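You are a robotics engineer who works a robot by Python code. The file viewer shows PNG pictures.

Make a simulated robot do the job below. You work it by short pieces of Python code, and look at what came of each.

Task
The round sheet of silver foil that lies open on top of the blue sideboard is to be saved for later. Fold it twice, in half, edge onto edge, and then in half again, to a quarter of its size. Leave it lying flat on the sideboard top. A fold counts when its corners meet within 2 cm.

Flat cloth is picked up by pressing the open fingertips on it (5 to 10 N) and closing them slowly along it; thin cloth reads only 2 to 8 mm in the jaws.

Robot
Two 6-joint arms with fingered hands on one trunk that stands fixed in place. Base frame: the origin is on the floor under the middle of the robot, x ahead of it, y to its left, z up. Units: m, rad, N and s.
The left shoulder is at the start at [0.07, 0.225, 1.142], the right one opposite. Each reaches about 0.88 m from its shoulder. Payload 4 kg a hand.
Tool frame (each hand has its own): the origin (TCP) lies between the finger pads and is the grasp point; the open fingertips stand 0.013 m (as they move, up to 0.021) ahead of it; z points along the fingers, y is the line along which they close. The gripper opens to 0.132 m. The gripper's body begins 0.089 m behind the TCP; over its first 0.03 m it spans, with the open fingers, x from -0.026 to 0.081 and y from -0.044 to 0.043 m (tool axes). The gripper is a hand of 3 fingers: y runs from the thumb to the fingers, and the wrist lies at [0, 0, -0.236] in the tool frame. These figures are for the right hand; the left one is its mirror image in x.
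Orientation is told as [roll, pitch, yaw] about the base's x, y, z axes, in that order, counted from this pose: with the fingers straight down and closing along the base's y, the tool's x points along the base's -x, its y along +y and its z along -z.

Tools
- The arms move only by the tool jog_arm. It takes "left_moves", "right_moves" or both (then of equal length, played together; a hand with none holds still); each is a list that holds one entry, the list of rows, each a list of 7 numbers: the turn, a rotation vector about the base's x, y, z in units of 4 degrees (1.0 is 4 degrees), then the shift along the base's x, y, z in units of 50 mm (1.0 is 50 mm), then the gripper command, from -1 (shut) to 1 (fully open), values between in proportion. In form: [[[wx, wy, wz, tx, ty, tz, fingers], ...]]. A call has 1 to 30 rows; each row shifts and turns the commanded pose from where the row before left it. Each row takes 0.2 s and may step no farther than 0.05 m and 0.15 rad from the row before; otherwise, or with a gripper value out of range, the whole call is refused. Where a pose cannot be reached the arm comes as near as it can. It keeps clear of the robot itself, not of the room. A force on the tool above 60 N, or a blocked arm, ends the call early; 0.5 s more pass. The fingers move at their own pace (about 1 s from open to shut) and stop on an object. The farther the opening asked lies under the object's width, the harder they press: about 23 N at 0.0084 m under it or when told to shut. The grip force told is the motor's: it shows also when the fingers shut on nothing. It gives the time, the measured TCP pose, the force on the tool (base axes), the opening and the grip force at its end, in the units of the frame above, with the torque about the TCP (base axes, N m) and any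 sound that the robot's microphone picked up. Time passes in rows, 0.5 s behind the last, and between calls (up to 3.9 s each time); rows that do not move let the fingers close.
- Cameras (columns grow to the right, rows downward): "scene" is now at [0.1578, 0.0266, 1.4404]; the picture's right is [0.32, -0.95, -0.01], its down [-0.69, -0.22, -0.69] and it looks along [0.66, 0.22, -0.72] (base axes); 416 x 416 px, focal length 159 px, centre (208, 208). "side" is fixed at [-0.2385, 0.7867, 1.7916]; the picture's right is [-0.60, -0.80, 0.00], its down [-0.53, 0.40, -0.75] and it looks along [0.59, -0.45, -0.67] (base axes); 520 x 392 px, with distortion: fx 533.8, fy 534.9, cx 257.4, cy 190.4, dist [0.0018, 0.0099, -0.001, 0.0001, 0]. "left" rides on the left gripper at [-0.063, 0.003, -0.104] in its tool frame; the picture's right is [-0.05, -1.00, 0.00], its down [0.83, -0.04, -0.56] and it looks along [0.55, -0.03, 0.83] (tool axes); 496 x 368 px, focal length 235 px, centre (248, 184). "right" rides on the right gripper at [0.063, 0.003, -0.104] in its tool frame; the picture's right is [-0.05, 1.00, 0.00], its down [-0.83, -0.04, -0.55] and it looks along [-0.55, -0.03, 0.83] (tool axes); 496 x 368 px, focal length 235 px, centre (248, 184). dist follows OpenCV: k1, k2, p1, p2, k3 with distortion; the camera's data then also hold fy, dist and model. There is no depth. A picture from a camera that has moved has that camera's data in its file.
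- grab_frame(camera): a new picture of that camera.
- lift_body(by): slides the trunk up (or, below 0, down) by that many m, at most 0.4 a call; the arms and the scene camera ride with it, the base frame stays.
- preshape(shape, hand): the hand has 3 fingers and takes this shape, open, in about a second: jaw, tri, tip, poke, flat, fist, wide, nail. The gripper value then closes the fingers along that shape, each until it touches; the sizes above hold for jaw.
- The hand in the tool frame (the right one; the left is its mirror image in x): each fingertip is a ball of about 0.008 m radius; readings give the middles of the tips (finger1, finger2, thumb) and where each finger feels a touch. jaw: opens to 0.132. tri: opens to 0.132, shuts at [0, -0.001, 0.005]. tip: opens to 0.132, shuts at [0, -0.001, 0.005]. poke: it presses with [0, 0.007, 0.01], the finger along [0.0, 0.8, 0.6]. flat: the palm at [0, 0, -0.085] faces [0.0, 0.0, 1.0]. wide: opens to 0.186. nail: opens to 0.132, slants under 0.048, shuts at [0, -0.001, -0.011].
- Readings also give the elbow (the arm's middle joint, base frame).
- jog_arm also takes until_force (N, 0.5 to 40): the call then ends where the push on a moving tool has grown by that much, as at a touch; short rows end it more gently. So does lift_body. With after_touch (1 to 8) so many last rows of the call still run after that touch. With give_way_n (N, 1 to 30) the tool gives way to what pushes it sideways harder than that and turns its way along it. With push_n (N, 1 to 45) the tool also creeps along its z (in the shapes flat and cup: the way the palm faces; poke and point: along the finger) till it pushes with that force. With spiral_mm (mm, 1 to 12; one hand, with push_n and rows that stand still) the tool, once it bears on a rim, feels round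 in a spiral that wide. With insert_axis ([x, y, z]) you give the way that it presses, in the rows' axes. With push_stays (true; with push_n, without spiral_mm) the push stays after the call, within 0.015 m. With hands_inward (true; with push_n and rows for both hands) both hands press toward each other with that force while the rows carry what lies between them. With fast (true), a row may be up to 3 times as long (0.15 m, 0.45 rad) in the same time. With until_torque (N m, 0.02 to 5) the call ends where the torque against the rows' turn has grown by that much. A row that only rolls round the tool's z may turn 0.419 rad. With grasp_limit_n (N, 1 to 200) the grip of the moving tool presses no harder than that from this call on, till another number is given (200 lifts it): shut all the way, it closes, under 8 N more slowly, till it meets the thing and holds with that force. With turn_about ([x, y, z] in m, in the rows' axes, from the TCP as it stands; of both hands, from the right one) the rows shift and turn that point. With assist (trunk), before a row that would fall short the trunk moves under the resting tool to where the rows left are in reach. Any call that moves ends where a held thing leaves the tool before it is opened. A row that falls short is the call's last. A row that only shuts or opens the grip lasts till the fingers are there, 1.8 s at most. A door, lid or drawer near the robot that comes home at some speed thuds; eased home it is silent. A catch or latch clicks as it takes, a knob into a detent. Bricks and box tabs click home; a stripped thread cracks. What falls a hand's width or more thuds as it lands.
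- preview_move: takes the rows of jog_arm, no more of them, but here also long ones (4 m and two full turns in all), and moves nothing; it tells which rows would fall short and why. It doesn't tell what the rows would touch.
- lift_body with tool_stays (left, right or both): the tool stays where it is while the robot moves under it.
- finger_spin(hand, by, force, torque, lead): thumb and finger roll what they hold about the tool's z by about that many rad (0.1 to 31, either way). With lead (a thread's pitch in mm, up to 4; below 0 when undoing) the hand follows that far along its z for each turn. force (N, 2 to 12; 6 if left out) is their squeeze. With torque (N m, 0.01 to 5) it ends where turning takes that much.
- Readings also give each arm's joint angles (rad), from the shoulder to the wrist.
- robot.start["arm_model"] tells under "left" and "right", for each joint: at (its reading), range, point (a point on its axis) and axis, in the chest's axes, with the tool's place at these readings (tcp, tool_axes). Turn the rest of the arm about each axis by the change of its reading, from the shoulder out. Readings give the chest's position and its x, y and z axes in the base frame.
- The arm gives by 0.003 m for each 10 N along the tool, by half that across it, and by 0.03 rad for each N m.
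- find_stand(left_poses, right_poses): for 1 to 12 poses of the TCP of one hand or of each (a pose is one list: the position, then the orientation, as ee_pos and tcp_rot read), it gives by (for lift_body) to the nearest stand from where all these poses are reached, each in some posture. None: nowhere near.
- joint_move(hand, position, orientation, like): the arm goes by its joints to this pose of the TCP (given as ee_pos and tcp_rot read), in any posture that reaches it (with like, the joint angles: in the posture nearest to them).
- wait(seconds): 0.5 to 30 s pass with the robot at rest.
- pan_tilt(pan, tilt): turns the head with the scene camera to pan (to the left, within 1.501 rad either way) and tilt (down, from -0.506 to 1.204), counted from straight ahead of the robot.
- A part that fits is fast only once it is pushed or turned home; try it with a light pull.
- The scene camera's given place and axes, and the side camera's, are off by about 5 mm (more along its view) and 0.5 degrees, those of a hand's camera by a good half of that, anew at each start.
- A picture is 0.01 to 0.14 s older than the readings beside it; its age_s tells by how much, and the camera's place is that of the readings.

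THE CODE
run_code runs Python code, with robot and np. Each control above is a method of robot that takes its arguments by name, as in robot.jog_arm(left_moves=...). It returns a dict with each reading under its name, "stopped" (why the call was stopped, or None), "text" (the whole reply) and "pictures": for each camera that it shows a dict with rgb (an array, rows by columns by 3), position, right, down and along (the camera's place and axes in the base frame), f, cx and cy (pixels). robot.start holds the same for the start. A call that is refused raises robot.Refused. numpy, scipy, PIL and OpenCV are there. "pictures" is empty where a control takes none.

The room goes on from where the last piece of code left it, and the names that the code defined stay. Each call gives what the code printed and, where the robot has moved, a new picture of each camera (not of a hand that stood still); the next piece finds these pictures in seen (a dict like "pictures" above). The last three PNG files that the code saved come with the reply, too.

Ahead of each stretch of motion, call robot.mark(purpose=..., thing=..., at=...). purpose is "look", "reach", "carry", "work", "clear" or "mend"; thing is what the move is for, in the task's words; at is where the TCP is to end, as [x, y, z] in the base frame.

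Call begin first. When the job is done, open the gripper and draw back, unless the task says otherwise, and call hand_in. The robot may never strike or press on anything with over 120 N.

Request:
begin()

```text
The code runs in /workdir/runs/start0.
time: 0.0
left_ee_pos: [0.6268, 0.4231, 0.9791]
left_tcp_rot: [-0.006, -0.001, -0.01]
left_wrist_force: [-0.5, 0.5, 0.5]
left_torque: [0.01, -0.02, -0.03]
left_width: 0.132
left_grasp_force: 0.0
left_shape: jaw
left_fingertips: [[-0.0122, 0.0738, 0.0054], [0.0116, 0.0735, 0.0049], [0.0003, -0.0755, 0.0038]]
left_joint angles: [2.328, 0.421, 0.0, 1.121, -0.298, -1.159, 1.363]
left_elbow: [0.3053, 0.3577, 1.3239]
right_ee_pos: [0.6272, -0.4222, 0.9387]
right_tcp_rot: [0.008, -0.005, 0.011]
right_wrist_force: [-0.5, 0.0, 0.9]
right_torque: [-0.01, 0.0, 0.01]
right_width: 0.1318
right_grasp_force: 0.1
right_shape: jaw
right_fingertips: [[0.0118, 0.0745, 0.0047], [-0.0119, 0.0743, 0.0055], [-0.0003, -0.0743, 0.0034]]
right_joint angles: [2.269, 0.428, 0.0, 1.15, -0.291, -1.072, -1.78]
right_elbow: [0.3148, -0.36, 1.3058]
trunk travel left (down, up): [-0.675, 0.165]
chest position: [0.0237, 0.0005, 1.1417]
chest axes: [[0.9998, 0.0, -0.0192], [0.0, 1.0, 0.0], [0.0192, 0.0, 0.9998]]
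head pan, tilt: [0.323, 0.787]
at 0 s; pictures: scene, right, left, side
```

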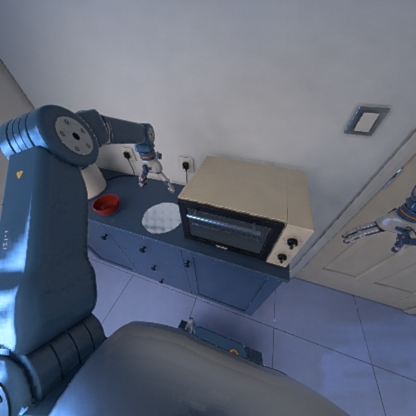

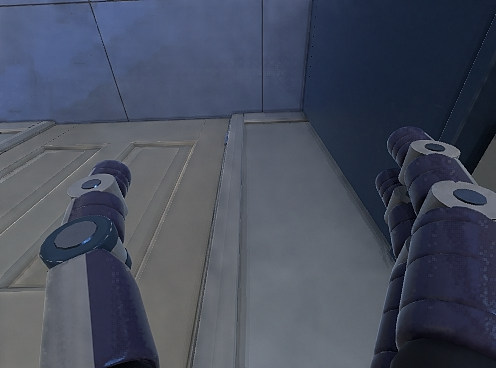

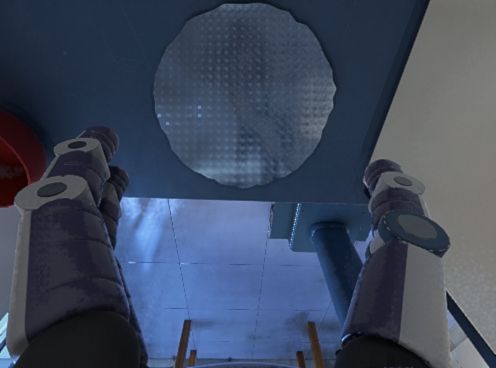

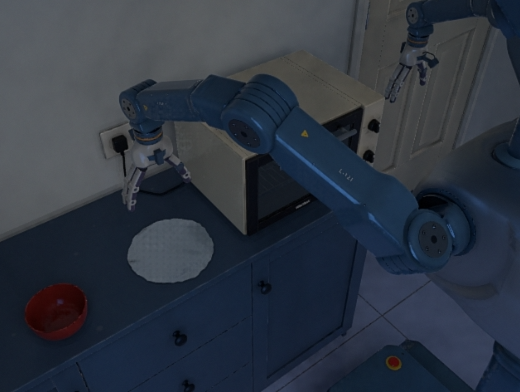

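```python
from PIL import Image
import cv2, json
S=robot.start
print(S.keys())
for k,v in S['pictures'].items():
    print(k,{a:b for a,b in v.items() if a!='rgb'})
print(S['arm_model'])
print(S['text'])
def up(p,name,box=None,s=3,g=1.0):
    im=p['rgb'] if isinstance(p,dict) else p
    im=np.asarray(im)
    if box: im=im[box[1]:box[3],box[0]:box[2]]
    im=cv2.resize(im,None,fx=s,fy=s,interpolation=cv2.INTER_CUBIC)
    im=np.clip(im.astype(float)*g,0,255).astype(np.uint8)
    Image.fromarray(im).save(name)
P=S['pictures']
up(P['side'],'a.png',s=2.5,g=1.8)
up(P['left'],'b.png',s=2.5,g=1.5)
up(P['scene'],'c.png',box=(60,110,330,330),s=4,g=1.5)
```

```text
dict_keys(['stopped', 'text', 'time', 'left_ee_pos', 'left_tcp_rot', 'left_wrist_force', 'left_torque', 'left_width', 'left_grasp_force', 'left_shape', 'left_fingertips', 'left_joint angles', 'left_elbow', 'right_ee_pos', 'right_tcp_rot', 'right_wrist_force', 'right_torque', 'right_width', 'right_grasp_force', 'right_shape', 'right_fingertips', 'right_joint angles', 'right_elbow', 'trunk travel left (down, up)', 'chest position', 'chest axes', 'head pan, tilt', 'pictures', 'arm_model'])
scene {'position': array([0.1578, 0.0266, 1.4404]), 'right': array([ 0.3173, -0.9483, -0.0061]), 'down': array([-0.6854, -0.2249, -0.6926]), 'along': array([ 0.6554,  0.2239, -0.7213]), 'f': 159.4, 'cx': 208.0, 'cy': 208.0, 'age_s': 0.017}
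right {'position': array([ 0.5636, -0.4193,  1.0422]), 'right': array([0.0391, 0.9992, 0.0072]), 'down': array([ 0.8298, -0.0364,  0.5569]), 'along': array([ 0.5567, -0.0158, -0.8306]), 'f': 235.0, 'cx': 248.0, 'cy': 184.0, 'age_s': 0.028}
left {'position': array([0.6895, 0.4246, 1.0856]), 'right': array([ 0.0407, -0.9992,  0.0072]), 'down': array([-0.8324, -0.0299,  0.5534]), 'along': array([-0.5527, -0.0286, -0.8329]), 'f': 235.0, 'cx': 248.0, 'cy': 184.0, 'age_s': 0.037}
side {'position': array([-0.2385,  0.7867,  1.7916]), 'right': array([-0.6049, -0.7963,  0.    ]), 'down': array([-0.531 ,  0.4034, -0.7452]), 'along': array([ 0.5934, -0.4508, -0.6668]), 'f': 533.8, 'cx': 257.4, 'cy': 190.4, 'fy': 534.9, 'dist': array([ 0.0018,  0.0099, -0.001 ,  0.0001,  0.    ]), 'model': 'radial', 'age_s': 0.081}
{'left': {'at': [2.32879, 0.41993, 0.0, 1.12102, -0.29845, -1.15907, 1.36293], 'range': [[-1.15192, 2.96706], [-0.40143, 2.56563], [0.0, 0.0], [0.03491, 2.51327], [-2.86234, 2.86234], [-2.00713, 2.00713], [-3.00197, 3.00197]], 'point': [[0.048, 0.155, 0.0014], [0.048, 0.225, 0.0014], [0.111, 0.2644, 0.0633], [0.279, 0.3565, 0.1865], [0.3804, 0.3855, 0.1762], [0.5778, 0.4238, 0.0977], [0.5801, 0.4235, 0.0428]], 'axis': [[0.0, -1.0, 0.0], [-0.7013, 0.0, 0.7129], [0.0, 0.0, 0.0], [-0.2907, 0.9131, -0.2859], [-0.9145, -0.1773, 0.3636], [0.1951, -0.9807, 0.0126], [-0.0412, 0.0046, 0.9991]], 'slides': [False, False, False, False, False, False, False], 'tcp': [0.5875, 0.4227, -0.1384], 'tool_axes': [[-0.9991, 0.0111, -0.0413], [0.0113, 0.9999, -0.0041], [0.0412, -0.0046, -0.9991]]}, 'right': {'at': [2.26875, 0.42708, 0.0, 1.14947, -0.29217, -1.07233, -1.78041], 'range': [[-1.15192, 2.96706], [-0.40143, 2.56563], [0.0, 0.0], [0.03491, 2.51327], [-2.86234, 2.86234], [-2.00713, 2.00713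], [-3.00197, 3.00197]], 'point': [[0.048, -0.155, 0.0014], [0.048, -0.225, 0.0013], [0.1144, -0.2651, 0.0592], [0.289, -0.3586, 0.1717], [0.3892, -0.3871, 0.1523], [0.5792, -0.4237, 0.0566], [0.5815, -0.4233, 0.0017]], 'axis': [[0.0, -1.0, 0.0], [0.6572, 0.0, -0.7537], [0.0, 0.0, 0.0], [0.3121, 0.9102, 0.2722], [0.8803, -0.1693, -0.4432], [-0.196, -0.9805, -0.0146], [0.0413, 0.0066, -0.9991]], 'slides': [False, False, False, False, False, False, False], 'tcp': [0.5889, -0.4221, -0.1795], 'tool_axes': [[-0.9991, -0.0119, -0.0413], [-0.0121, 0.9999, 0.0061], [0.0413, 0.0066, -0.9991]]}}
time: 0.0
left_ee_pos: [0.6268, 0.4231, 0.9791]
left_tcp_rot: [-0.006, -0.001, -0.01]
left_wrist_force: [-0.5, 0.5, 0.5]
left_torque: [0.01, -0.02, -0.03]
left_width: 0.132
left_grasp_force: 0.0
left_shape: jaw
left_fingertips: [[-0.0122, 0.0738, 0.0054], [0.0116, 0.0735, 0.0049], [0.0003, -0.0755, 0.0038]]
left_joint angles: [2.328, 0.421, 0.0, 1.121, -0.298, -1.159, 1.363]
left_elbow: [0.3053, 0.3577, 1.3239]
right_ee_pos: [0.6272, -0.4222, 0.9387]
right_tcp_rot: [0.008, -0.005, 0.011]
right_wrist_force: [-0.5, 0.0, 0.9]
right_torque: [-0.01, 0.0, 0.01]
right_width: 0.1318
right_grasp_force: 0.1
right_shape: jaw
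right_fingertips: [[0.0118, 0.0745, 0.0047], [-0.0119, 0.0743, 0.0055], [-0.0003, -0.0743, 0.0034]]
right_joint angles: [2.269, 0.428, 0.0, 1.15, -0.291, -1.072, -1.78]
right_elbow: [0.3148, -0.36, 1.3058]
trunk travel left (down, up): [-0.675, 0.165]
chest position: [0.0237, 0.0005, 1.1417]
chest axes: [[0.9998, 0.0, -0.0192], [0.0, 1.0, 0.0], [0.0192, 0.0, 0.9998]]
head pan, tilt: [0.323, 0.787]
at 0 s; pictures: a.png, b.png, c.png
```

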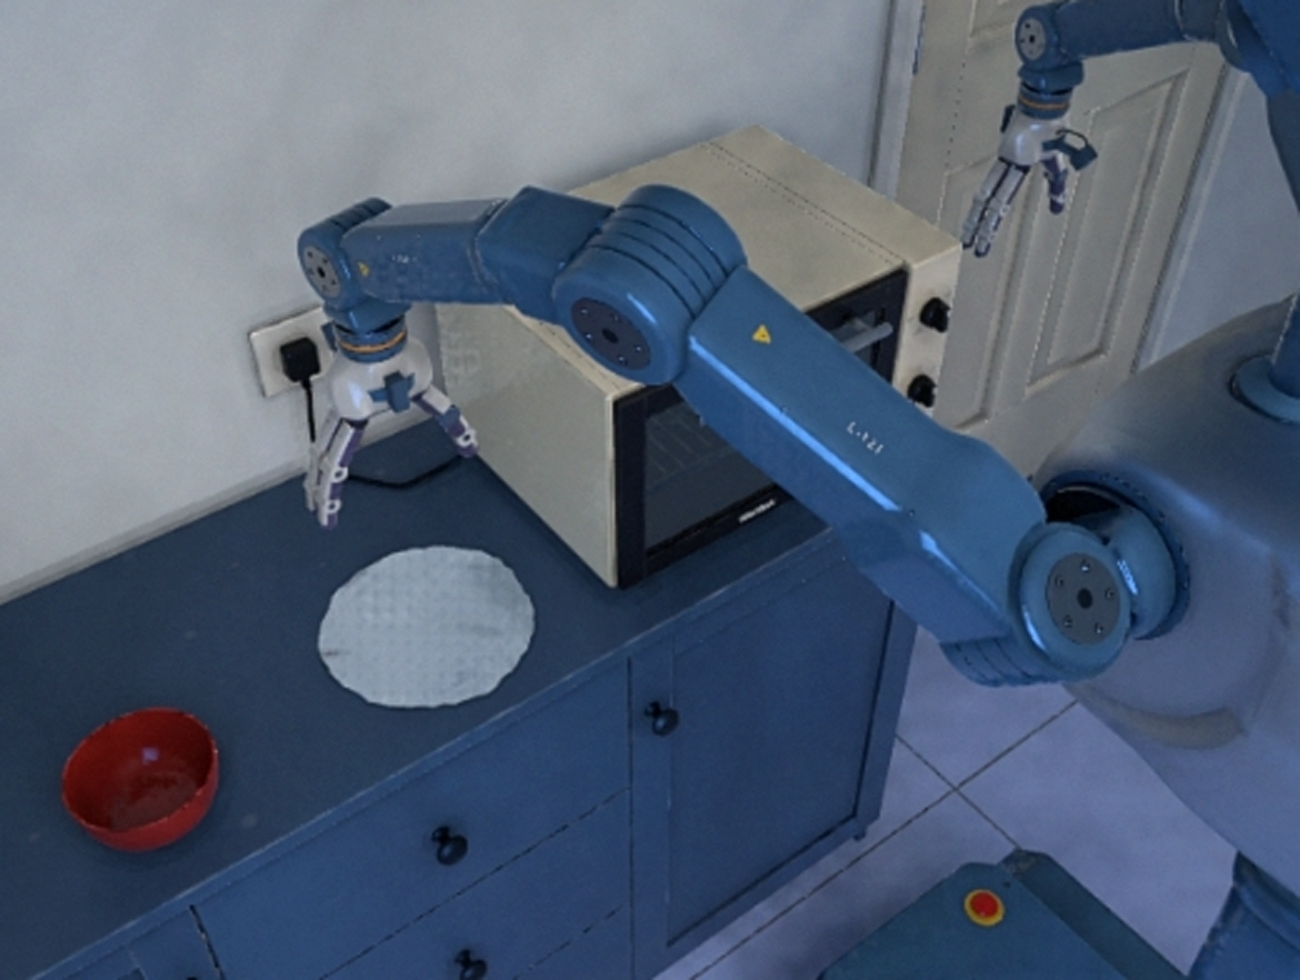

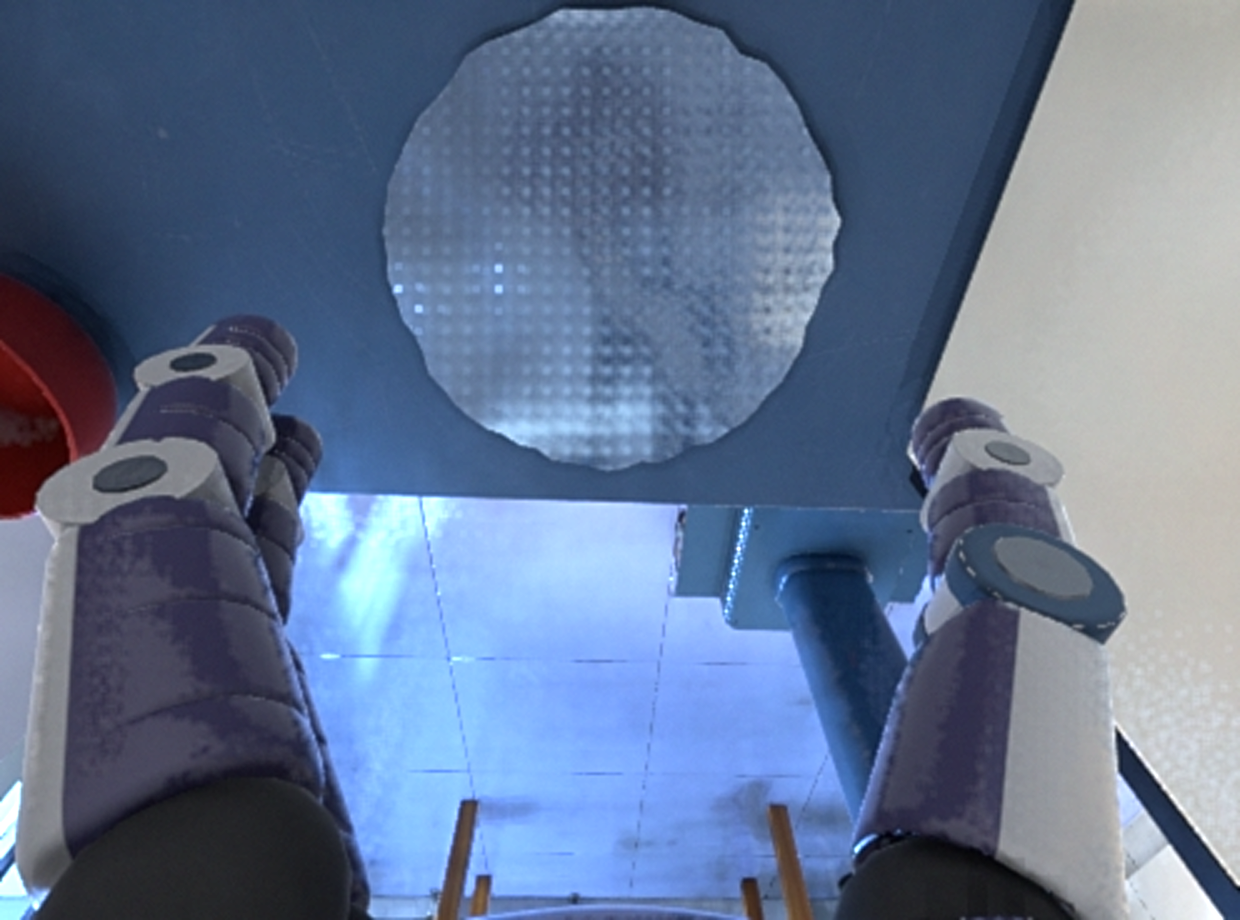

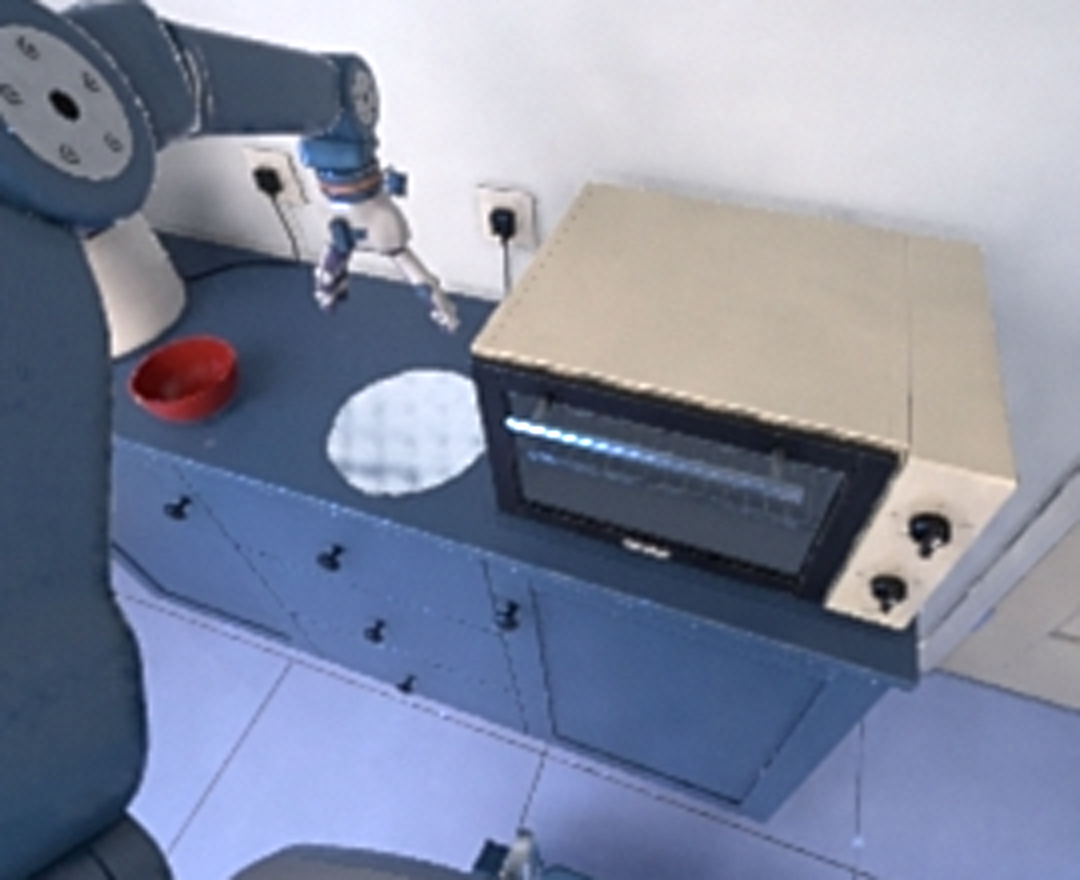

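```python
def ray(p,u,v):
    fx=p['f']; fy=p.get('fy',fx)
    x=(u-p['cx'])/fx; y=(v-p['cy'])/fy
    if 'dist' in p:
        K=np.array([[fx,0,p['cx']],[0,fy,p['cy']],[0,0,1]])
        x,y=cv2.undistortPoints(np.array([[[u,v]]],float),K,np.array(p['dist']))[0,0]
    d=x*np.array(p['right'])+y*np.array(p['down'])+np.array(p['along'])
    return np.array(p['position']),d/np.linalg.norm(d)
def onz(p,u,v,z):
    o,d=ray(p,u,v); return o+d*(z-o[2])/d[2]
def proj(p,X):
    X=np.atleast_2d(X)-np.array(p['position'])
    c=np.stack([X@p['right'],X@p['down'],X@p['along']],1)
    fx=p['f']; fy=p.get('fy',fx)
    K=np.array([[fx,0,p['cx']],[0,fy,p['cy']],[0,0,1]])
    uv,_=cv2.projectPoints(c,np.zeros(3),np.zeros(3),K,np.array(p.get('dist',np.zeros(5)),float))
    return uv[:,0]
def tri(*obs):
    A=np.zeros((3,3));b=np.zeros(3);rs=[]
    for p,u,v in obs:
        o,d=ray(p,u,v);M=np.eye(3)-np.outer(d,d);A+=M;b+=M@o;rs.append((o,M))
    X=np.linalg.solve(A,b)
    return X,[float(np.linalg.norm(M@(X-o))) for o,M in rs]
def gc(p,rect,s=3):
    im=cv2.resize(np.asarray(p['rgb']),None,fx=s,fy=s,interpolation=cv2.INTER_CUBIC)
    m=np.zeros(im.shape[:2],np.uint8)
    cv2.grabCut(im,m,tuple(int(a*s) for a in (rect[0],rect[1],rect[2]-rect[0],rect[3]-rect[1])),np.zeros((1,65)),np.zeros((1,65)),5,cv2.GC_INIT_WITH_RECT)
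    m=((m==1)|(m==3)).astype(np.uint8)
    c=max(cv2.findContours(m,cv2.RETR_EXTERNAL,cv2.CHAIN_APPROX_NONE)[0],key=cv2.contourArea)[:,0]
    return (c+0.5)/s-0.5
def circ(X):
    A=np.c_[2*X[:,:2],np.ones(len(X))];s=np.linalg.lstsq(A,(X[:,:2]**2).sum(1),rcond=None)[0]
    r=np.sqrt(s[2]+s[0]**2+s[1]**2);return s[:2],r,np.std(np.linalg.norm(X[:,:2]-s[:2],axis=1))
cs=gc(P['side'],(120,212,220,290))
# left outline by hand (2.5x picture)
cl=np.array([(562,8),(610,7),(660,8),(722,28),(745,53),(768,63),(802,112),(830,168),(841,220),(833,270),(820,330),(790,375),(762,408),(720,437),(665,460),(610,469),(550,460),(495,432),(455,402),(420,353),(390,285),(385,225),(395,175),(415,122),(468,53),(520,28)],float)/2.5-0.3
for z in np.arange(0.68,0.86,0.01):
    a=circ(np.array([onz(P['side'],*q,z) for q in cs[::8]]));b=circ(np.array([onz(P['left'],*q,z) for q in cl]))
    print(round(z,3),np.round(a[0],4),round(a[1],4),round(a[2],4),'|',np.round(b[0],4),round(b[1],4),round(b[2],4))
```

```text
0.68 [0.7035 0.3743] 0.1202 0.0019 | [0.567  0.4222] 0.1529 0.0015
0.69 [0.695 0.378] 0.1191 0.0019 | [0.57   0.4222] 0.1491 0.0014
0.7 [0.6866 0.3817] 0.118 0.0019 | [0.573  0.4223] 0.1453 0.0014
0.71 [0.6781 0.3854] 0.1169 0.0019 | [0.576  0.4223] 0.1416 0.0013
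0.72 [0.6696 0.3891] 0.1159 0.0019 | [0.5791 0.4224] 0.1378 0.0013
0.73 [0.6611 0.3928] 0.1148 0.0019 | [0.5821 0.4225] 0.134 0.0013
0.74 [0.6527 0.3965] 0.1137 0.0018 | [0.5851 0.4225] 0.1303 0.0012
0.75 [0.6442 0.4002] 0.1126 0.0018 | [0.5881 0.4226] 0.1265 0.0012
0.76 [0.6357 0.404 ] 0.1115 0.0018 | [0.5911 0.4226] 0.1227 0.0012
0.77 [0.6272 0.4077] 0.1105 0.0018 | [0.5942 0.4227] 0.1189 0.0011
0.78 [0.6188 0.4114] 0.1094 0.0018 | [0.5972 0.4228] 0.1152 0.0011
0.79 [0.6103 0.4151] 0.1083 0.0017 | [0.6002 0.4228] 0.1114 0.0011
0.8 [0.6018 0.4188] 0.1072 0.0017 | [0.6032 0.4229] 0.1076 0.001
0.81 [0.5933 0.4225] 0.1061 0.0017 | [0.6063 0.4229] 0.1039 0.001
0.82 [0.5849 0.4262] 0.1051 0.0017 | [0.6093 0.423 ] 0.1001 0.001
0.83 [0.5764 0.4299] 0.104 0.0017 | [0.6123 0.4231] 0.0963 0.0009
0.84 [0.5679 0.4336] 0.1029 0.0017 | [0.6153 0.4231] 0.0926 0.0009
0.85 [0.5594 0.4374] 0.1018 0.0016 | [0.6183 0.4232] 0.0888 0.0008
at 0 s; pictures: none, as the robot has not moved
```

```python
ZT=0.801
sd=P['side'];sc=P['scene'];lf=P['left']
print('oven front-left top',tri((sd,613/2.5,398/2.5),(sc,60+472/4,110+352/4)))
print('oven front right top',tri((sd,962/2.5,245/2.5),(sc,60+1016/4,110+481/4)))
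print('oven fl bottom',onz(sd,618/2.5,587/2.5,ZT),onz(sd,470/2.5,455/2.5,ZT))
for q in [(1052,0),(905,400)]: print('oven shadow',onz(lf,q[0]/2.5,q[1]/2.5,ZT))
for q in [(1075,0),(930,395)]: print('oven lower edge',onz(lf,q[0]/2.5,q[1]/2.5,ZT+0.012))
for q in [(310,492),(900,509)]: print('front edge',onz(lf,q[0]/2.5,q[1]/2.5,ZT))
print('wall',onz(sd,0,603/2.5,ZT),onz(sd,300/2.5,487/2.5,ZT))
print('bowl',tri((sd,140/2.5,770/2.5),(sc,60+184/4,110+368/4)))
print(tri((sd,65/2.5,790/2.5),(sc,60+130/4,110+385/4)),onz(sd,217/2.5,750/2.5,0.86))
def top(p,name=None,z=None,xr=(0.44,0.78),yr=(0.25,0.60),res=0.0004,g=1.5,grid=True):
    z=ZT if z is None else z
    xs=np.arange(xr[1],xr[0],-res);ys=np.arange(yr[1],yr[0],-res)
    Y,X=np.meshgrid(ys,xs)
    uv=proj(p,np.c_[X.ravel(),Y.ravel(),np.full(X.size,z)]).astype(np.float32)
    im=cv2.remap(np.asarray(p['rgb']),uv[:,0].reshape(X.shape),uv[:,1].reshape(X.shape),cv2.INTER_CUBIC)
    im=np.clip(im.astype(float)*g,0,255).astype(np.uint8)
    if grid:
        for x in np.arange(np.ceil(xr[0]/0.02)*0.02,xr[1],0.02):
            r=int(round((xr[1]-x)/res));cv2.putText(im,'%.2f'%x,(0,r),0,0.4,(255,255,0))
            for y in np.arange(np.ceil(yr[0]/0.02)*0.02,yr[1],0.02):
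                c=int(round((yr[1]-y)/res));cv2.circle(im,(c,r),1,(255,60,60),-1)
        for y in np.arange(np.ceil(yr[0]/0.02)*0.02,yr[1],0.02):
            c=int(round((yr[1]-y)/res));cv2.putText(im,'%.2f'%y,(c-14,12),0,0.4,(255,255,0))
    if name: Image.fromarray(im).save(name)
    return im
top(lf,'a.png');top(sd,'b.png',g=2)
up(sd,'c.png',box=(115,205,225,295),s=10,g=2)
```

```text
oven front-left top (array([0.50691111, 0.25528997, 1.06694715]), [0.0024456674358356322, 0.0024456674358355477])
oven front right top (array([ 0.49308843, -0.16727799,  1.07293606]), [0.006757766043223518, 0.006757766043223541])
oven fl bottom [0.52398595 0.24007678 0.801     ] [0.79029648 0.25201381 0.801     ]
oven shadow [0.71861194 0.25759218 0.801     ]
oven shadow [0.54559931 0.26067937 0.801     ]
oven lower edge [0.71773523 0.25613933 0.813     ]
oven lower edge [0.55504782 0.25542697 0.813     ]
front edge [0.47089912 0.5999736  0.801     ]
front edge [0.47051149 0.24028032 0.801     ]
wall [0.8819054  0.74816188 0.801     ] [0.85765291 0.42974598 0.801     ]
bowl (array([0.54948529, 0.71831951, 0.8680808 ]), [0.0034527780290898955, 0.0034527780290900915])
(array([0.52573845, 0.77176606, 0.87837855]), [0.0217209374032053, 0.021720937403205343]) [0.53198659 0.65760142 0.86      ]
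at 0 s; pictures: a.png, b.png, c.png
```

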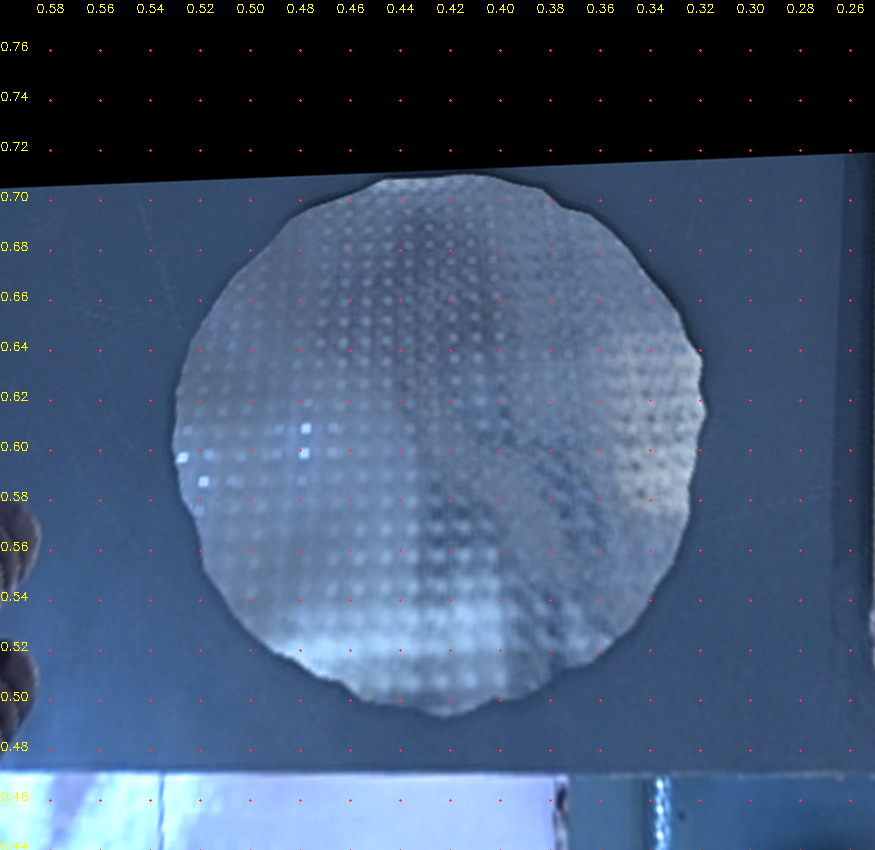

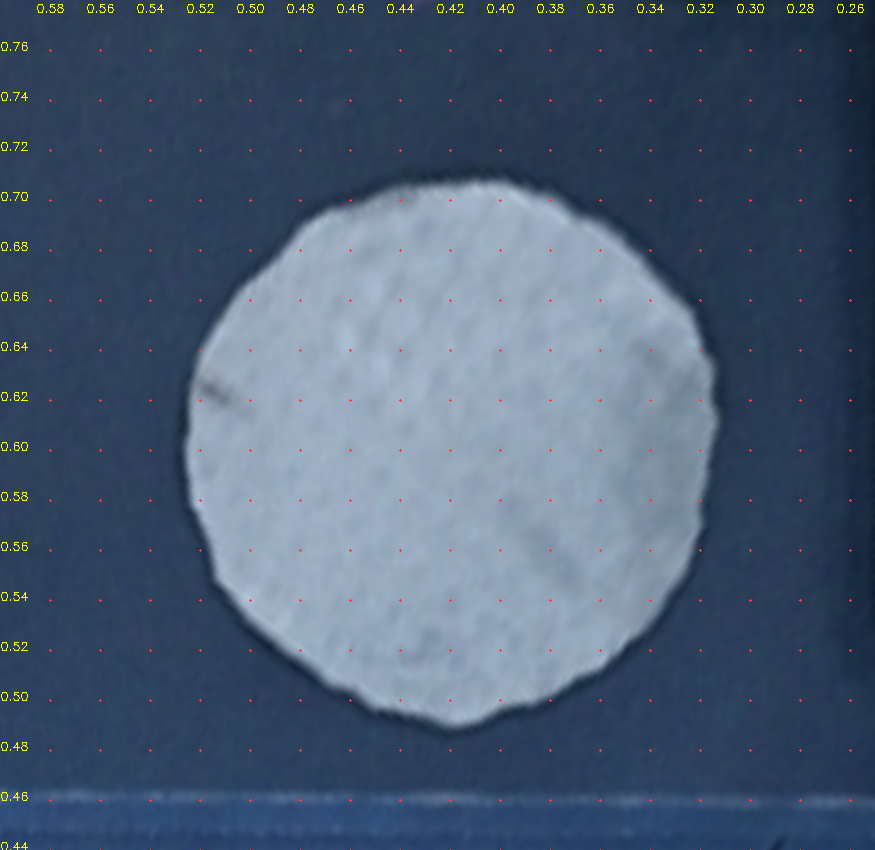

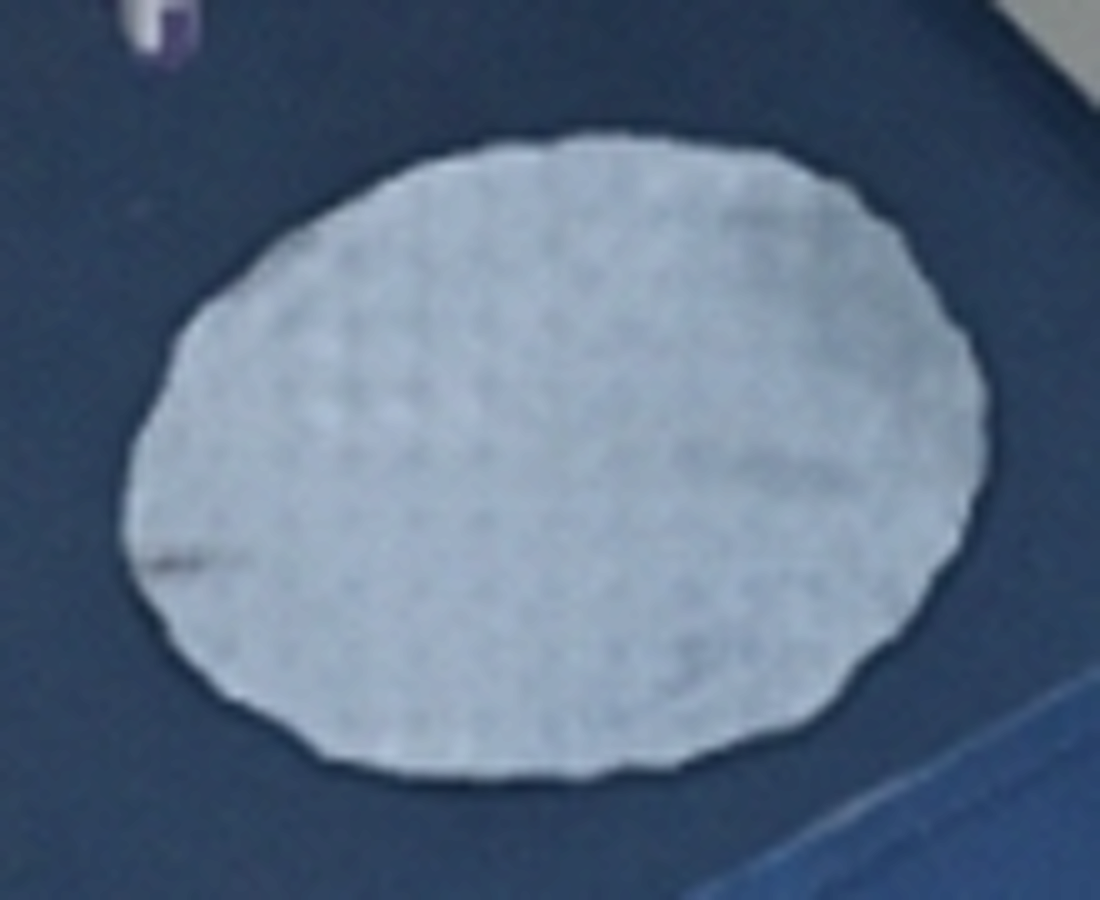

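```python
def avg(cam,n=6):
    fs=[robot.grab_frame(camera=cam) for i in range(n)]
    ps=[f['pictures'][cam] for f in fs]
    p=dict(ps[-1]);p['rgb']=np.mean([np.asarray(q['rgb'],float) for q in ps],0).astype(np.float32)
    return p,fs[-1]
L0,f=avg('left',8);print(f.keys(),f.get('time'))
S0,f=avg('side',8)
up(L0,'a.png',box=(140,0,350,205),s=6,g=1.6)
up(S0,'b.png',box=(115,205,275,325),s=8,g=2.2)
up(S0,'c.png',box=(0,200,380,392),s=4,g=2.5)
```

```text
dict_keys(['stopped', 'text', 'taken', 'pictures']) None
at 0 s; pictures: a.png, b.png, c.png
```

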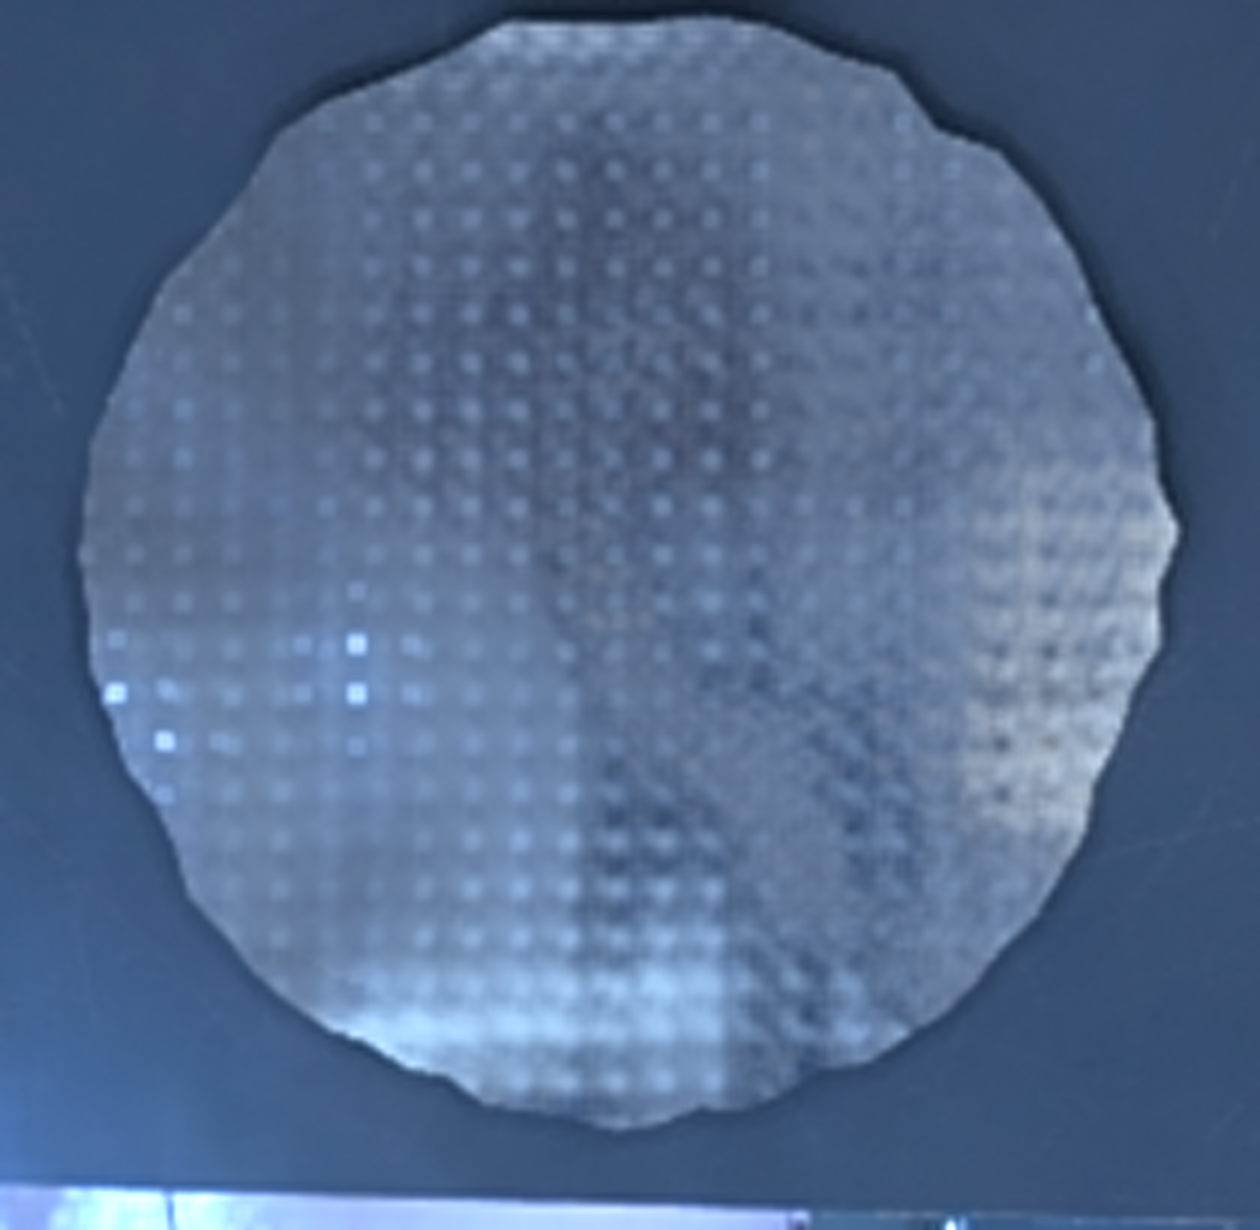

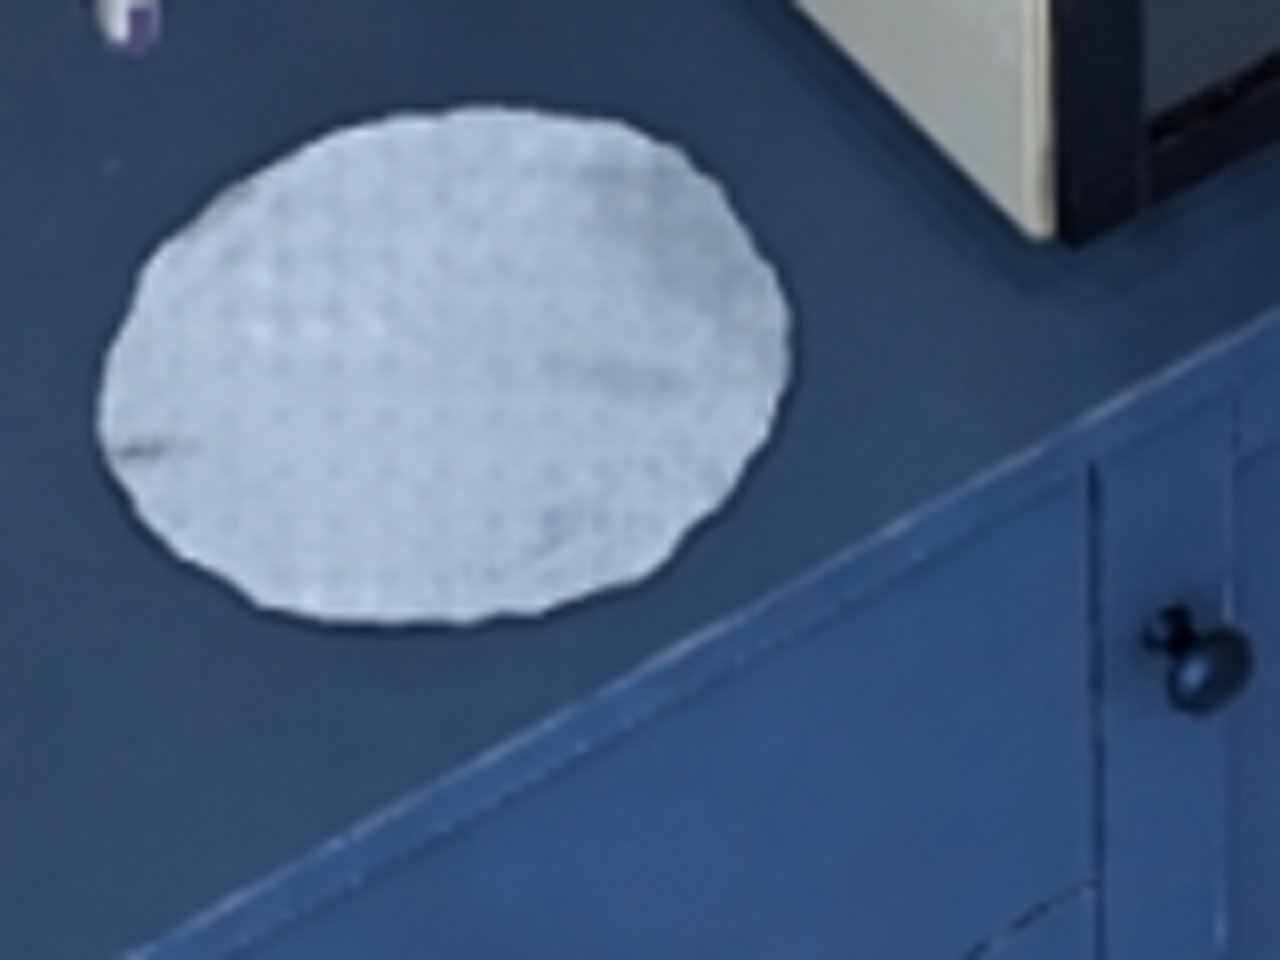

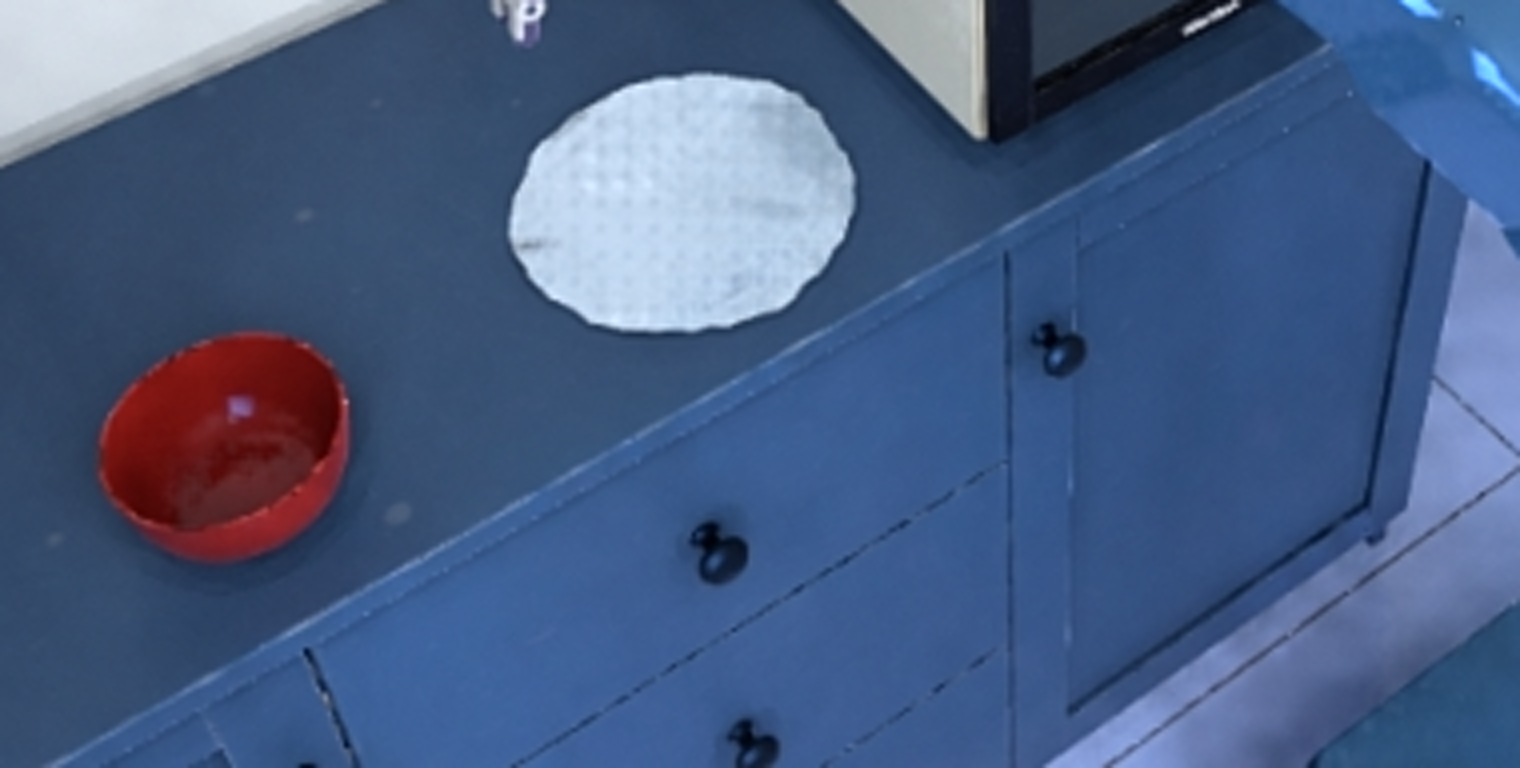

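```python
from scipy.ndimage import map_coordinates, gaussian_filter1d
from scipy.spatial.transform import Rotation as Rot
def rim(p,c,z,r0=0.095,r1=0.12,n=720):
    im=np.asarray(p['rgb'],float)[...,0]
    th=np.linspace(0,2*np.pi,n,endpoint=False);rs=np.linspace(r0,r1,251);out=[]
    for t in th:
        X=np.c_[c[0]+rs*np.cos(t),c[1]+rs*np.sin(t),np.full(len(rs),z)]
        uv=proj(p,X);v=map_coordinates(im,[uv[:,1]-0.5,uv[:,0]-0.5],order=3,mode='nearest')
        g=gaussian_filter1d(v,4,order=1);out.append(rs[np.argmin(g)])
    return th,np.array(out)
th,r1=rim(L0,(0.603,0.423),0.801);_,r2=rim(S0,(0.601,0.419),0.801)
im=np.full((600,1460,3),255,np.uint8)
for a in range(0,360,15):
    cv2.line(im,(10+a*4,0),(10+a*4,600),(220,220,220));cv2.putText(im,str(a),(10+a*4,590),0,0.4,(0,0,0))
for rr in (0.1,0.105,0.11,0.115):
    y=int(300-(rr-0.1075)*30000);cv2.line(im,(0,y),(1460,y),(220,220,220));cv2.putText(im,str(rr),(0,y),0,0.4,(0,0,0))
for r,col in((r1,(255,0,0)),(r2,(0,0,255))):
    cv2.polylines(im,[np.c_[10+np.degrees(th)*4,300-(r-0.1075)*30000].astype(np.int32)],False,col,1)
Image.fromarray(im).save('a.png')
R0=np.diag([-1.,1,-1])
def Rof(rpy): return Rot.from_euler('xyz',rpy).as_matrix()@R0
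def rpyof(R): return Rot.from_matrix(R@R0.T).as_euler('xyz')
def Rhand(az,al):
    # az: heading of the fold (deg); al: pitch of the fingers below the horizontal (90 = straight down)
    a=np.radians(az);l=np.radians(al);d=np.array([np.cos(a),np.sin(a),0]);u=np.array([0,0,1.])
    z=np.cos(l)*d-np.sin(l)*u;y=np.sin(l)*d+np.cos(l)*u
    return np.c_[np.cross(y,z),y,z]
def stand(p,R):
    r=robot.find_stand(left_poses=[list(map(float,p))+list(map(float,rpyof(R)))]);return r['text']
for p,az,al in [((0.47,0.44,0.80),0,45),((0.47,0.44,0.80),0,30),((0.47,0.44,0.80),0,60),((0.66,0.44,0.82),0,90),((0.66,0.44,0.82),0,110),((0.66,0.44,0.82),0,125),((0.57,0.36,0.81),90,90),((0.57,0.55,0.82),90,120),((0.57,0.55,0.81),-90,90)]:
    print(p,az,al,stand(p,Rhand(az,al)))
```

```text
(0.47, 0.44, 0.8) 0 45 by: 0.1
(0.47, 0.44, 0.8) 0 30 by: 0.1
(0.47, 0.44, 0.8) 0 60 by: 0.1
(0.66, 0.44, 0.82) 0 90 by: None
(0.66, 0.44, 0.82) 0 110 by: None
(0.66, 0.44, 0.82) 0 125 by: None
(0.57, 0.36, 0.81) 90 90 by: -0.1
(0.57, 0.55, 0.82) 90 120 by: None
(0.57, 0.55, 0.81) -90 90 by: -0.1
at 0 s; pictures: scene, side, a.png
```

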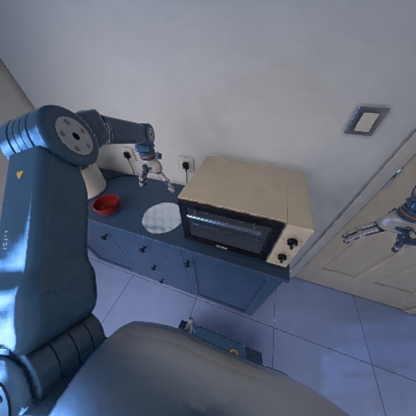

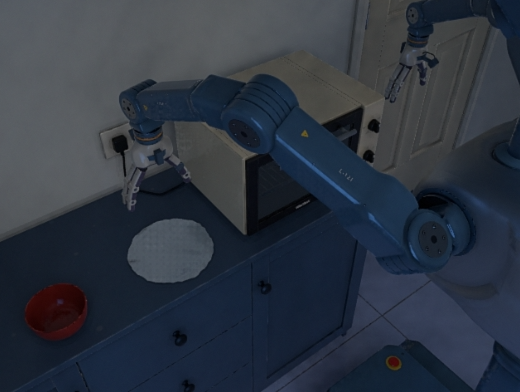

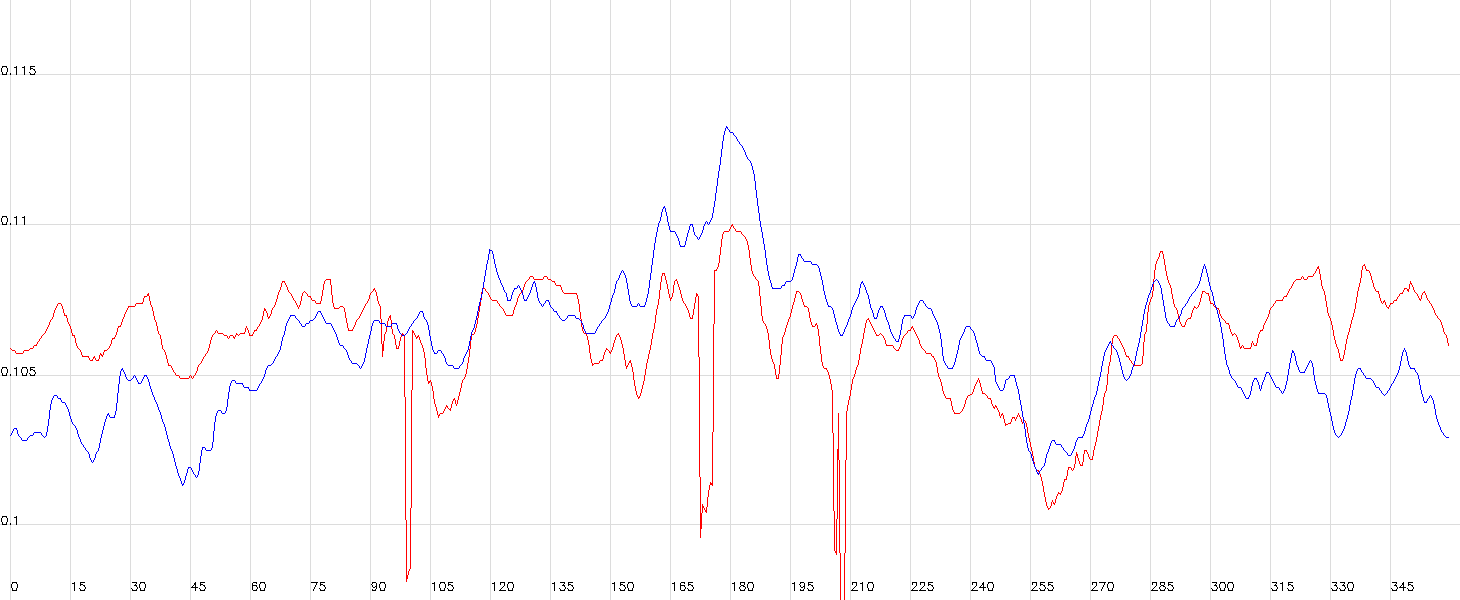

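```python
from scipy.optimize import least_squares
AM=S['arm_model']['left'];CH=np.array(S['chest position']);CA=np.array(S['chest axes']).T
J=[0,1,3,4,5,6]
def fk(q,dz=0,AM=AM):
    R=np.eye(3);t=np.zeros(3);pts=[]
    for i in range(7):
        p=np.array(AM['point'][i]);pts.append(R@p+t)
        if i==2: continue
        a=np.array(AM['axis'][i]);a=a/np.linalg.norm(a)
        Ri=Rot.from_rotvec(a*(q[i]-AM['at'][i])).as_matrix()
        t=t+R@(p-Ri@p);R=R@Ri
    w=lambda x:CA@x+CH+[0,0,dz]
    return w(R@np.array(AM['tcp'])+t),CA@R@np.array(AM['tool_axes']).T,[w(p) for p in pts]
def ik(p,R,q0,dz=0,AM=AM):
    lo=np.array(AM['range'])[J,0];hi=np.array(AM['range'])[J,1]
    def full(x):
        q=np.zeros(7);q[J]=x;return q
    def f(x):
        a,b,_=fk(full(x),dz,AM);return np.r_[a-p,0.3*Rot.from_matrix(b@R.T).as_rotvec()]
    s=least_squares(f,np.clip(np.array(q0)[J],lo+1e-4,hi-1e-4),bounds=(lo,hi))
    return full(s.x),np.linalg.norm(s.fun)
q0=np.array(AM['at']);print(fk(q0)[0],np.round(fk(q0)[1],3))
q=q0.copy()
for p,az,al in [((0.55,0.43,0.92),-45,70),((0.50,0.43,0.86),0,55),((0.485,0.43,0.78),0,45),((0.455,0.43,0.80),0,45),((0.455,0.43,0.80),0,30),((0.43,0.43,0.83),0,45),((0.47,0.43,0.89),0,65),((0.53,0.43,0.90),0,90),((0.6,0.43,0.87),0,100),((0.615,0.43,0.815),0,100),((0.615,0.43,0.815),0,105),((0.64,0.43,0.815),0,90),((0.65,0.43,0.815),0,90)]:
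    if az==-45: az=45
    q,e=ik(np.array(p),Rhand(az,al),q);print(p,az,al,np.round(q,2),round(e,4),'elbow',np.round(fk(q)[2][3],3),'wrist',np.round(fk(q)[2][5],3))
print('knob',tri((sd,450/2.5,845/2.5),(sc,60+328/4,110+560/4)),tri((sd,662/2.5,717/2.5),(sc,60+506/4,110+617/4)))
```

```text
[0.60842522 0.4232     0.99204768] [[-1.     0.011  0.022]
 [ 0.011  1.    -0.005]
 [-0.022 -0.004 -1.   ]]
(0.55, 0.43, 0.92) 45 70 [ 2.54  0.55  0.    1.79 -1.15 -0.63  1.33] 0.0 elbow [0.253 0.394 1.351] wrist [0.493 0.373 1.142]
(0.5, 0.43, 0.86) 0 55 [ 2.86  1.57  0.    2.08 -2.11 -0.85  0.72] 0.0165 elbow [0.101 0.548 1.134] wrist [0.381 0.421 1.053]
(0.485, 0.43, 0.78) 0 45 [ 2.49  1.6   0.    2.07 -2.86 -0.53  1.3 ] 0.0108 elbow [0.091 0.548 1.118] wrist [0.326 0.424 0.942]
(0.455, 0.43, 0.8) 0 45 [ 2.5   1.6   0.    2.14 -2.86 -0.65  1.3 ] 0.0415 elbow [0.09  0.548 1.116] wrist [0.32  0.401 0.951]
(0.455, 0.43, 0.8) 0 30 [ 2.63  1.93  0.    2.03 -2.86 -0.51  0.97] 0.0725 elbow [0.043 0.528 1.029] wrist [0.323 0.42  0.92 ]
(0.43, 0.43, 0.83) 0 45 [ 2.53  1.58  0.    2.26 -2.86 -0.81  1.35] 0.071 elbow [0.095 0.548 1.123] wrist [0.312 0.37  0.972]
(0.47, 0.43, 0.89) 0 65 [ 2.97  1.48  0.    2.08 -1.82 -1.04  0.61] 0.02 elbow [0.106 0.547 1.166] wrist [0.392 0.419 1.104]
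(0.53, 0.43, 0.9) 0 90 [ 2.41  0.6   0.    1.54 -0.58 -0.87 -0.02] 0.0 elbow [0.271 0.407 1.321] wrist [0.53  0.43  1.136]
(0.6, 0.43, 0.87) 0 100 [ 1.96  0.38  0.    0.87 -0.21 -1.24 -0.26] 0.0 elbow [0.36  0.345 1.228] wrist [0.641 0.43  1.103]
(0.615, 0.43, 0.815) 0 100 [ 1.75  0.35  0.    0.64 -0.12 -1.26 -0.29] 0.0 elbow [0.375 0.336 1.166] wrist [0.656 0.43  1.048]
(0.615, 0.43, 0.815) 0 105 [ 1.51  0.32  0.    0.19 -0.06 -1.57 -0.32] 0.0022 elbow [0.375 0.328 1.093] wrist [0.673 0.429 1.044]
(0.64, 0.43, 0.815) 0 90 [ 1.43  0.34  0.    0.03  0.05 -1.46 -0.35] 0.0238 elbow [0.369 0.334 1.071] wrist [0.668 0.44  1.048]
(0.65, 0.43, 0.815) 0 90 [ 1.44  0.34  0.    0.03  0.05 -1.44 -0.34] 0.0165 elbow [0.369 0.332 1.071] wrist [0.67  0.437 1.049]
knob (array([0.44832428, 0.49996172, 0.6734872 ]), [0.0016524922378800405, 0.0016524922378800392]) (array([0.44987711, 0.24258531, 0.67084438]), [0.003493024828471488, 0.003493024828471624])
at 0 s; pictures: none, as the robot has not moved
```

```python
def tips(r,h='left'):
    R=Rof(r[h+'_tcp_rot']);return np.array(r[h+'_ee_pos'])+np.array(r[h+'_fingertips'])@R.T
im=np.clip(cv2.resize(np.asarray(S0['rgb']),None,fx=3,fy=3,interpolation=cv2.INTER_CUBIC)*1.8,0,255).astype(np.uint8)
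def dot(X,col):
    for u,v in proj(S0,X): cv2.circle(im,(int(u*3),int(v*3)),4,col,-1)
dot(tips(S),(255,0,0));dot(tips(S,'right'),(255,0,0));dot(S['left_elbow'],(255,0,0));dot(np.array(S['left_ee_pos'])+[0,0,0.236],(255,0,0))
a,b,pts=fk(q0);dot(np.array(pts),(0,255,0));dot(a+np.array(S['left_fingertips'])@b.T,(0,255,0))
Image.fromarray(im).save('a.png')
print(robot.preview_move(left_moves=[[[0,0,0,0,0,-1,1]]]))
```

```text
{'stopped': None, 'text': 'every row is in reach\nleft fingertips at the last pose, as now bent (base frame): [[0.638, 0.497, 0.926], [0.614, 0.497, 0.925], [0.624, 0.348, 0.927]]', 'every row is in reach': '', 'left fingertips at the last pose, as now bent (base frame)': [[0.638, 0.497, 0.926], [0.614, 0.497, 0.925], [0.624, 0.348, 0.927]], 'pictures': {}}
at 0 s; pictures: scene, side, a.png
```

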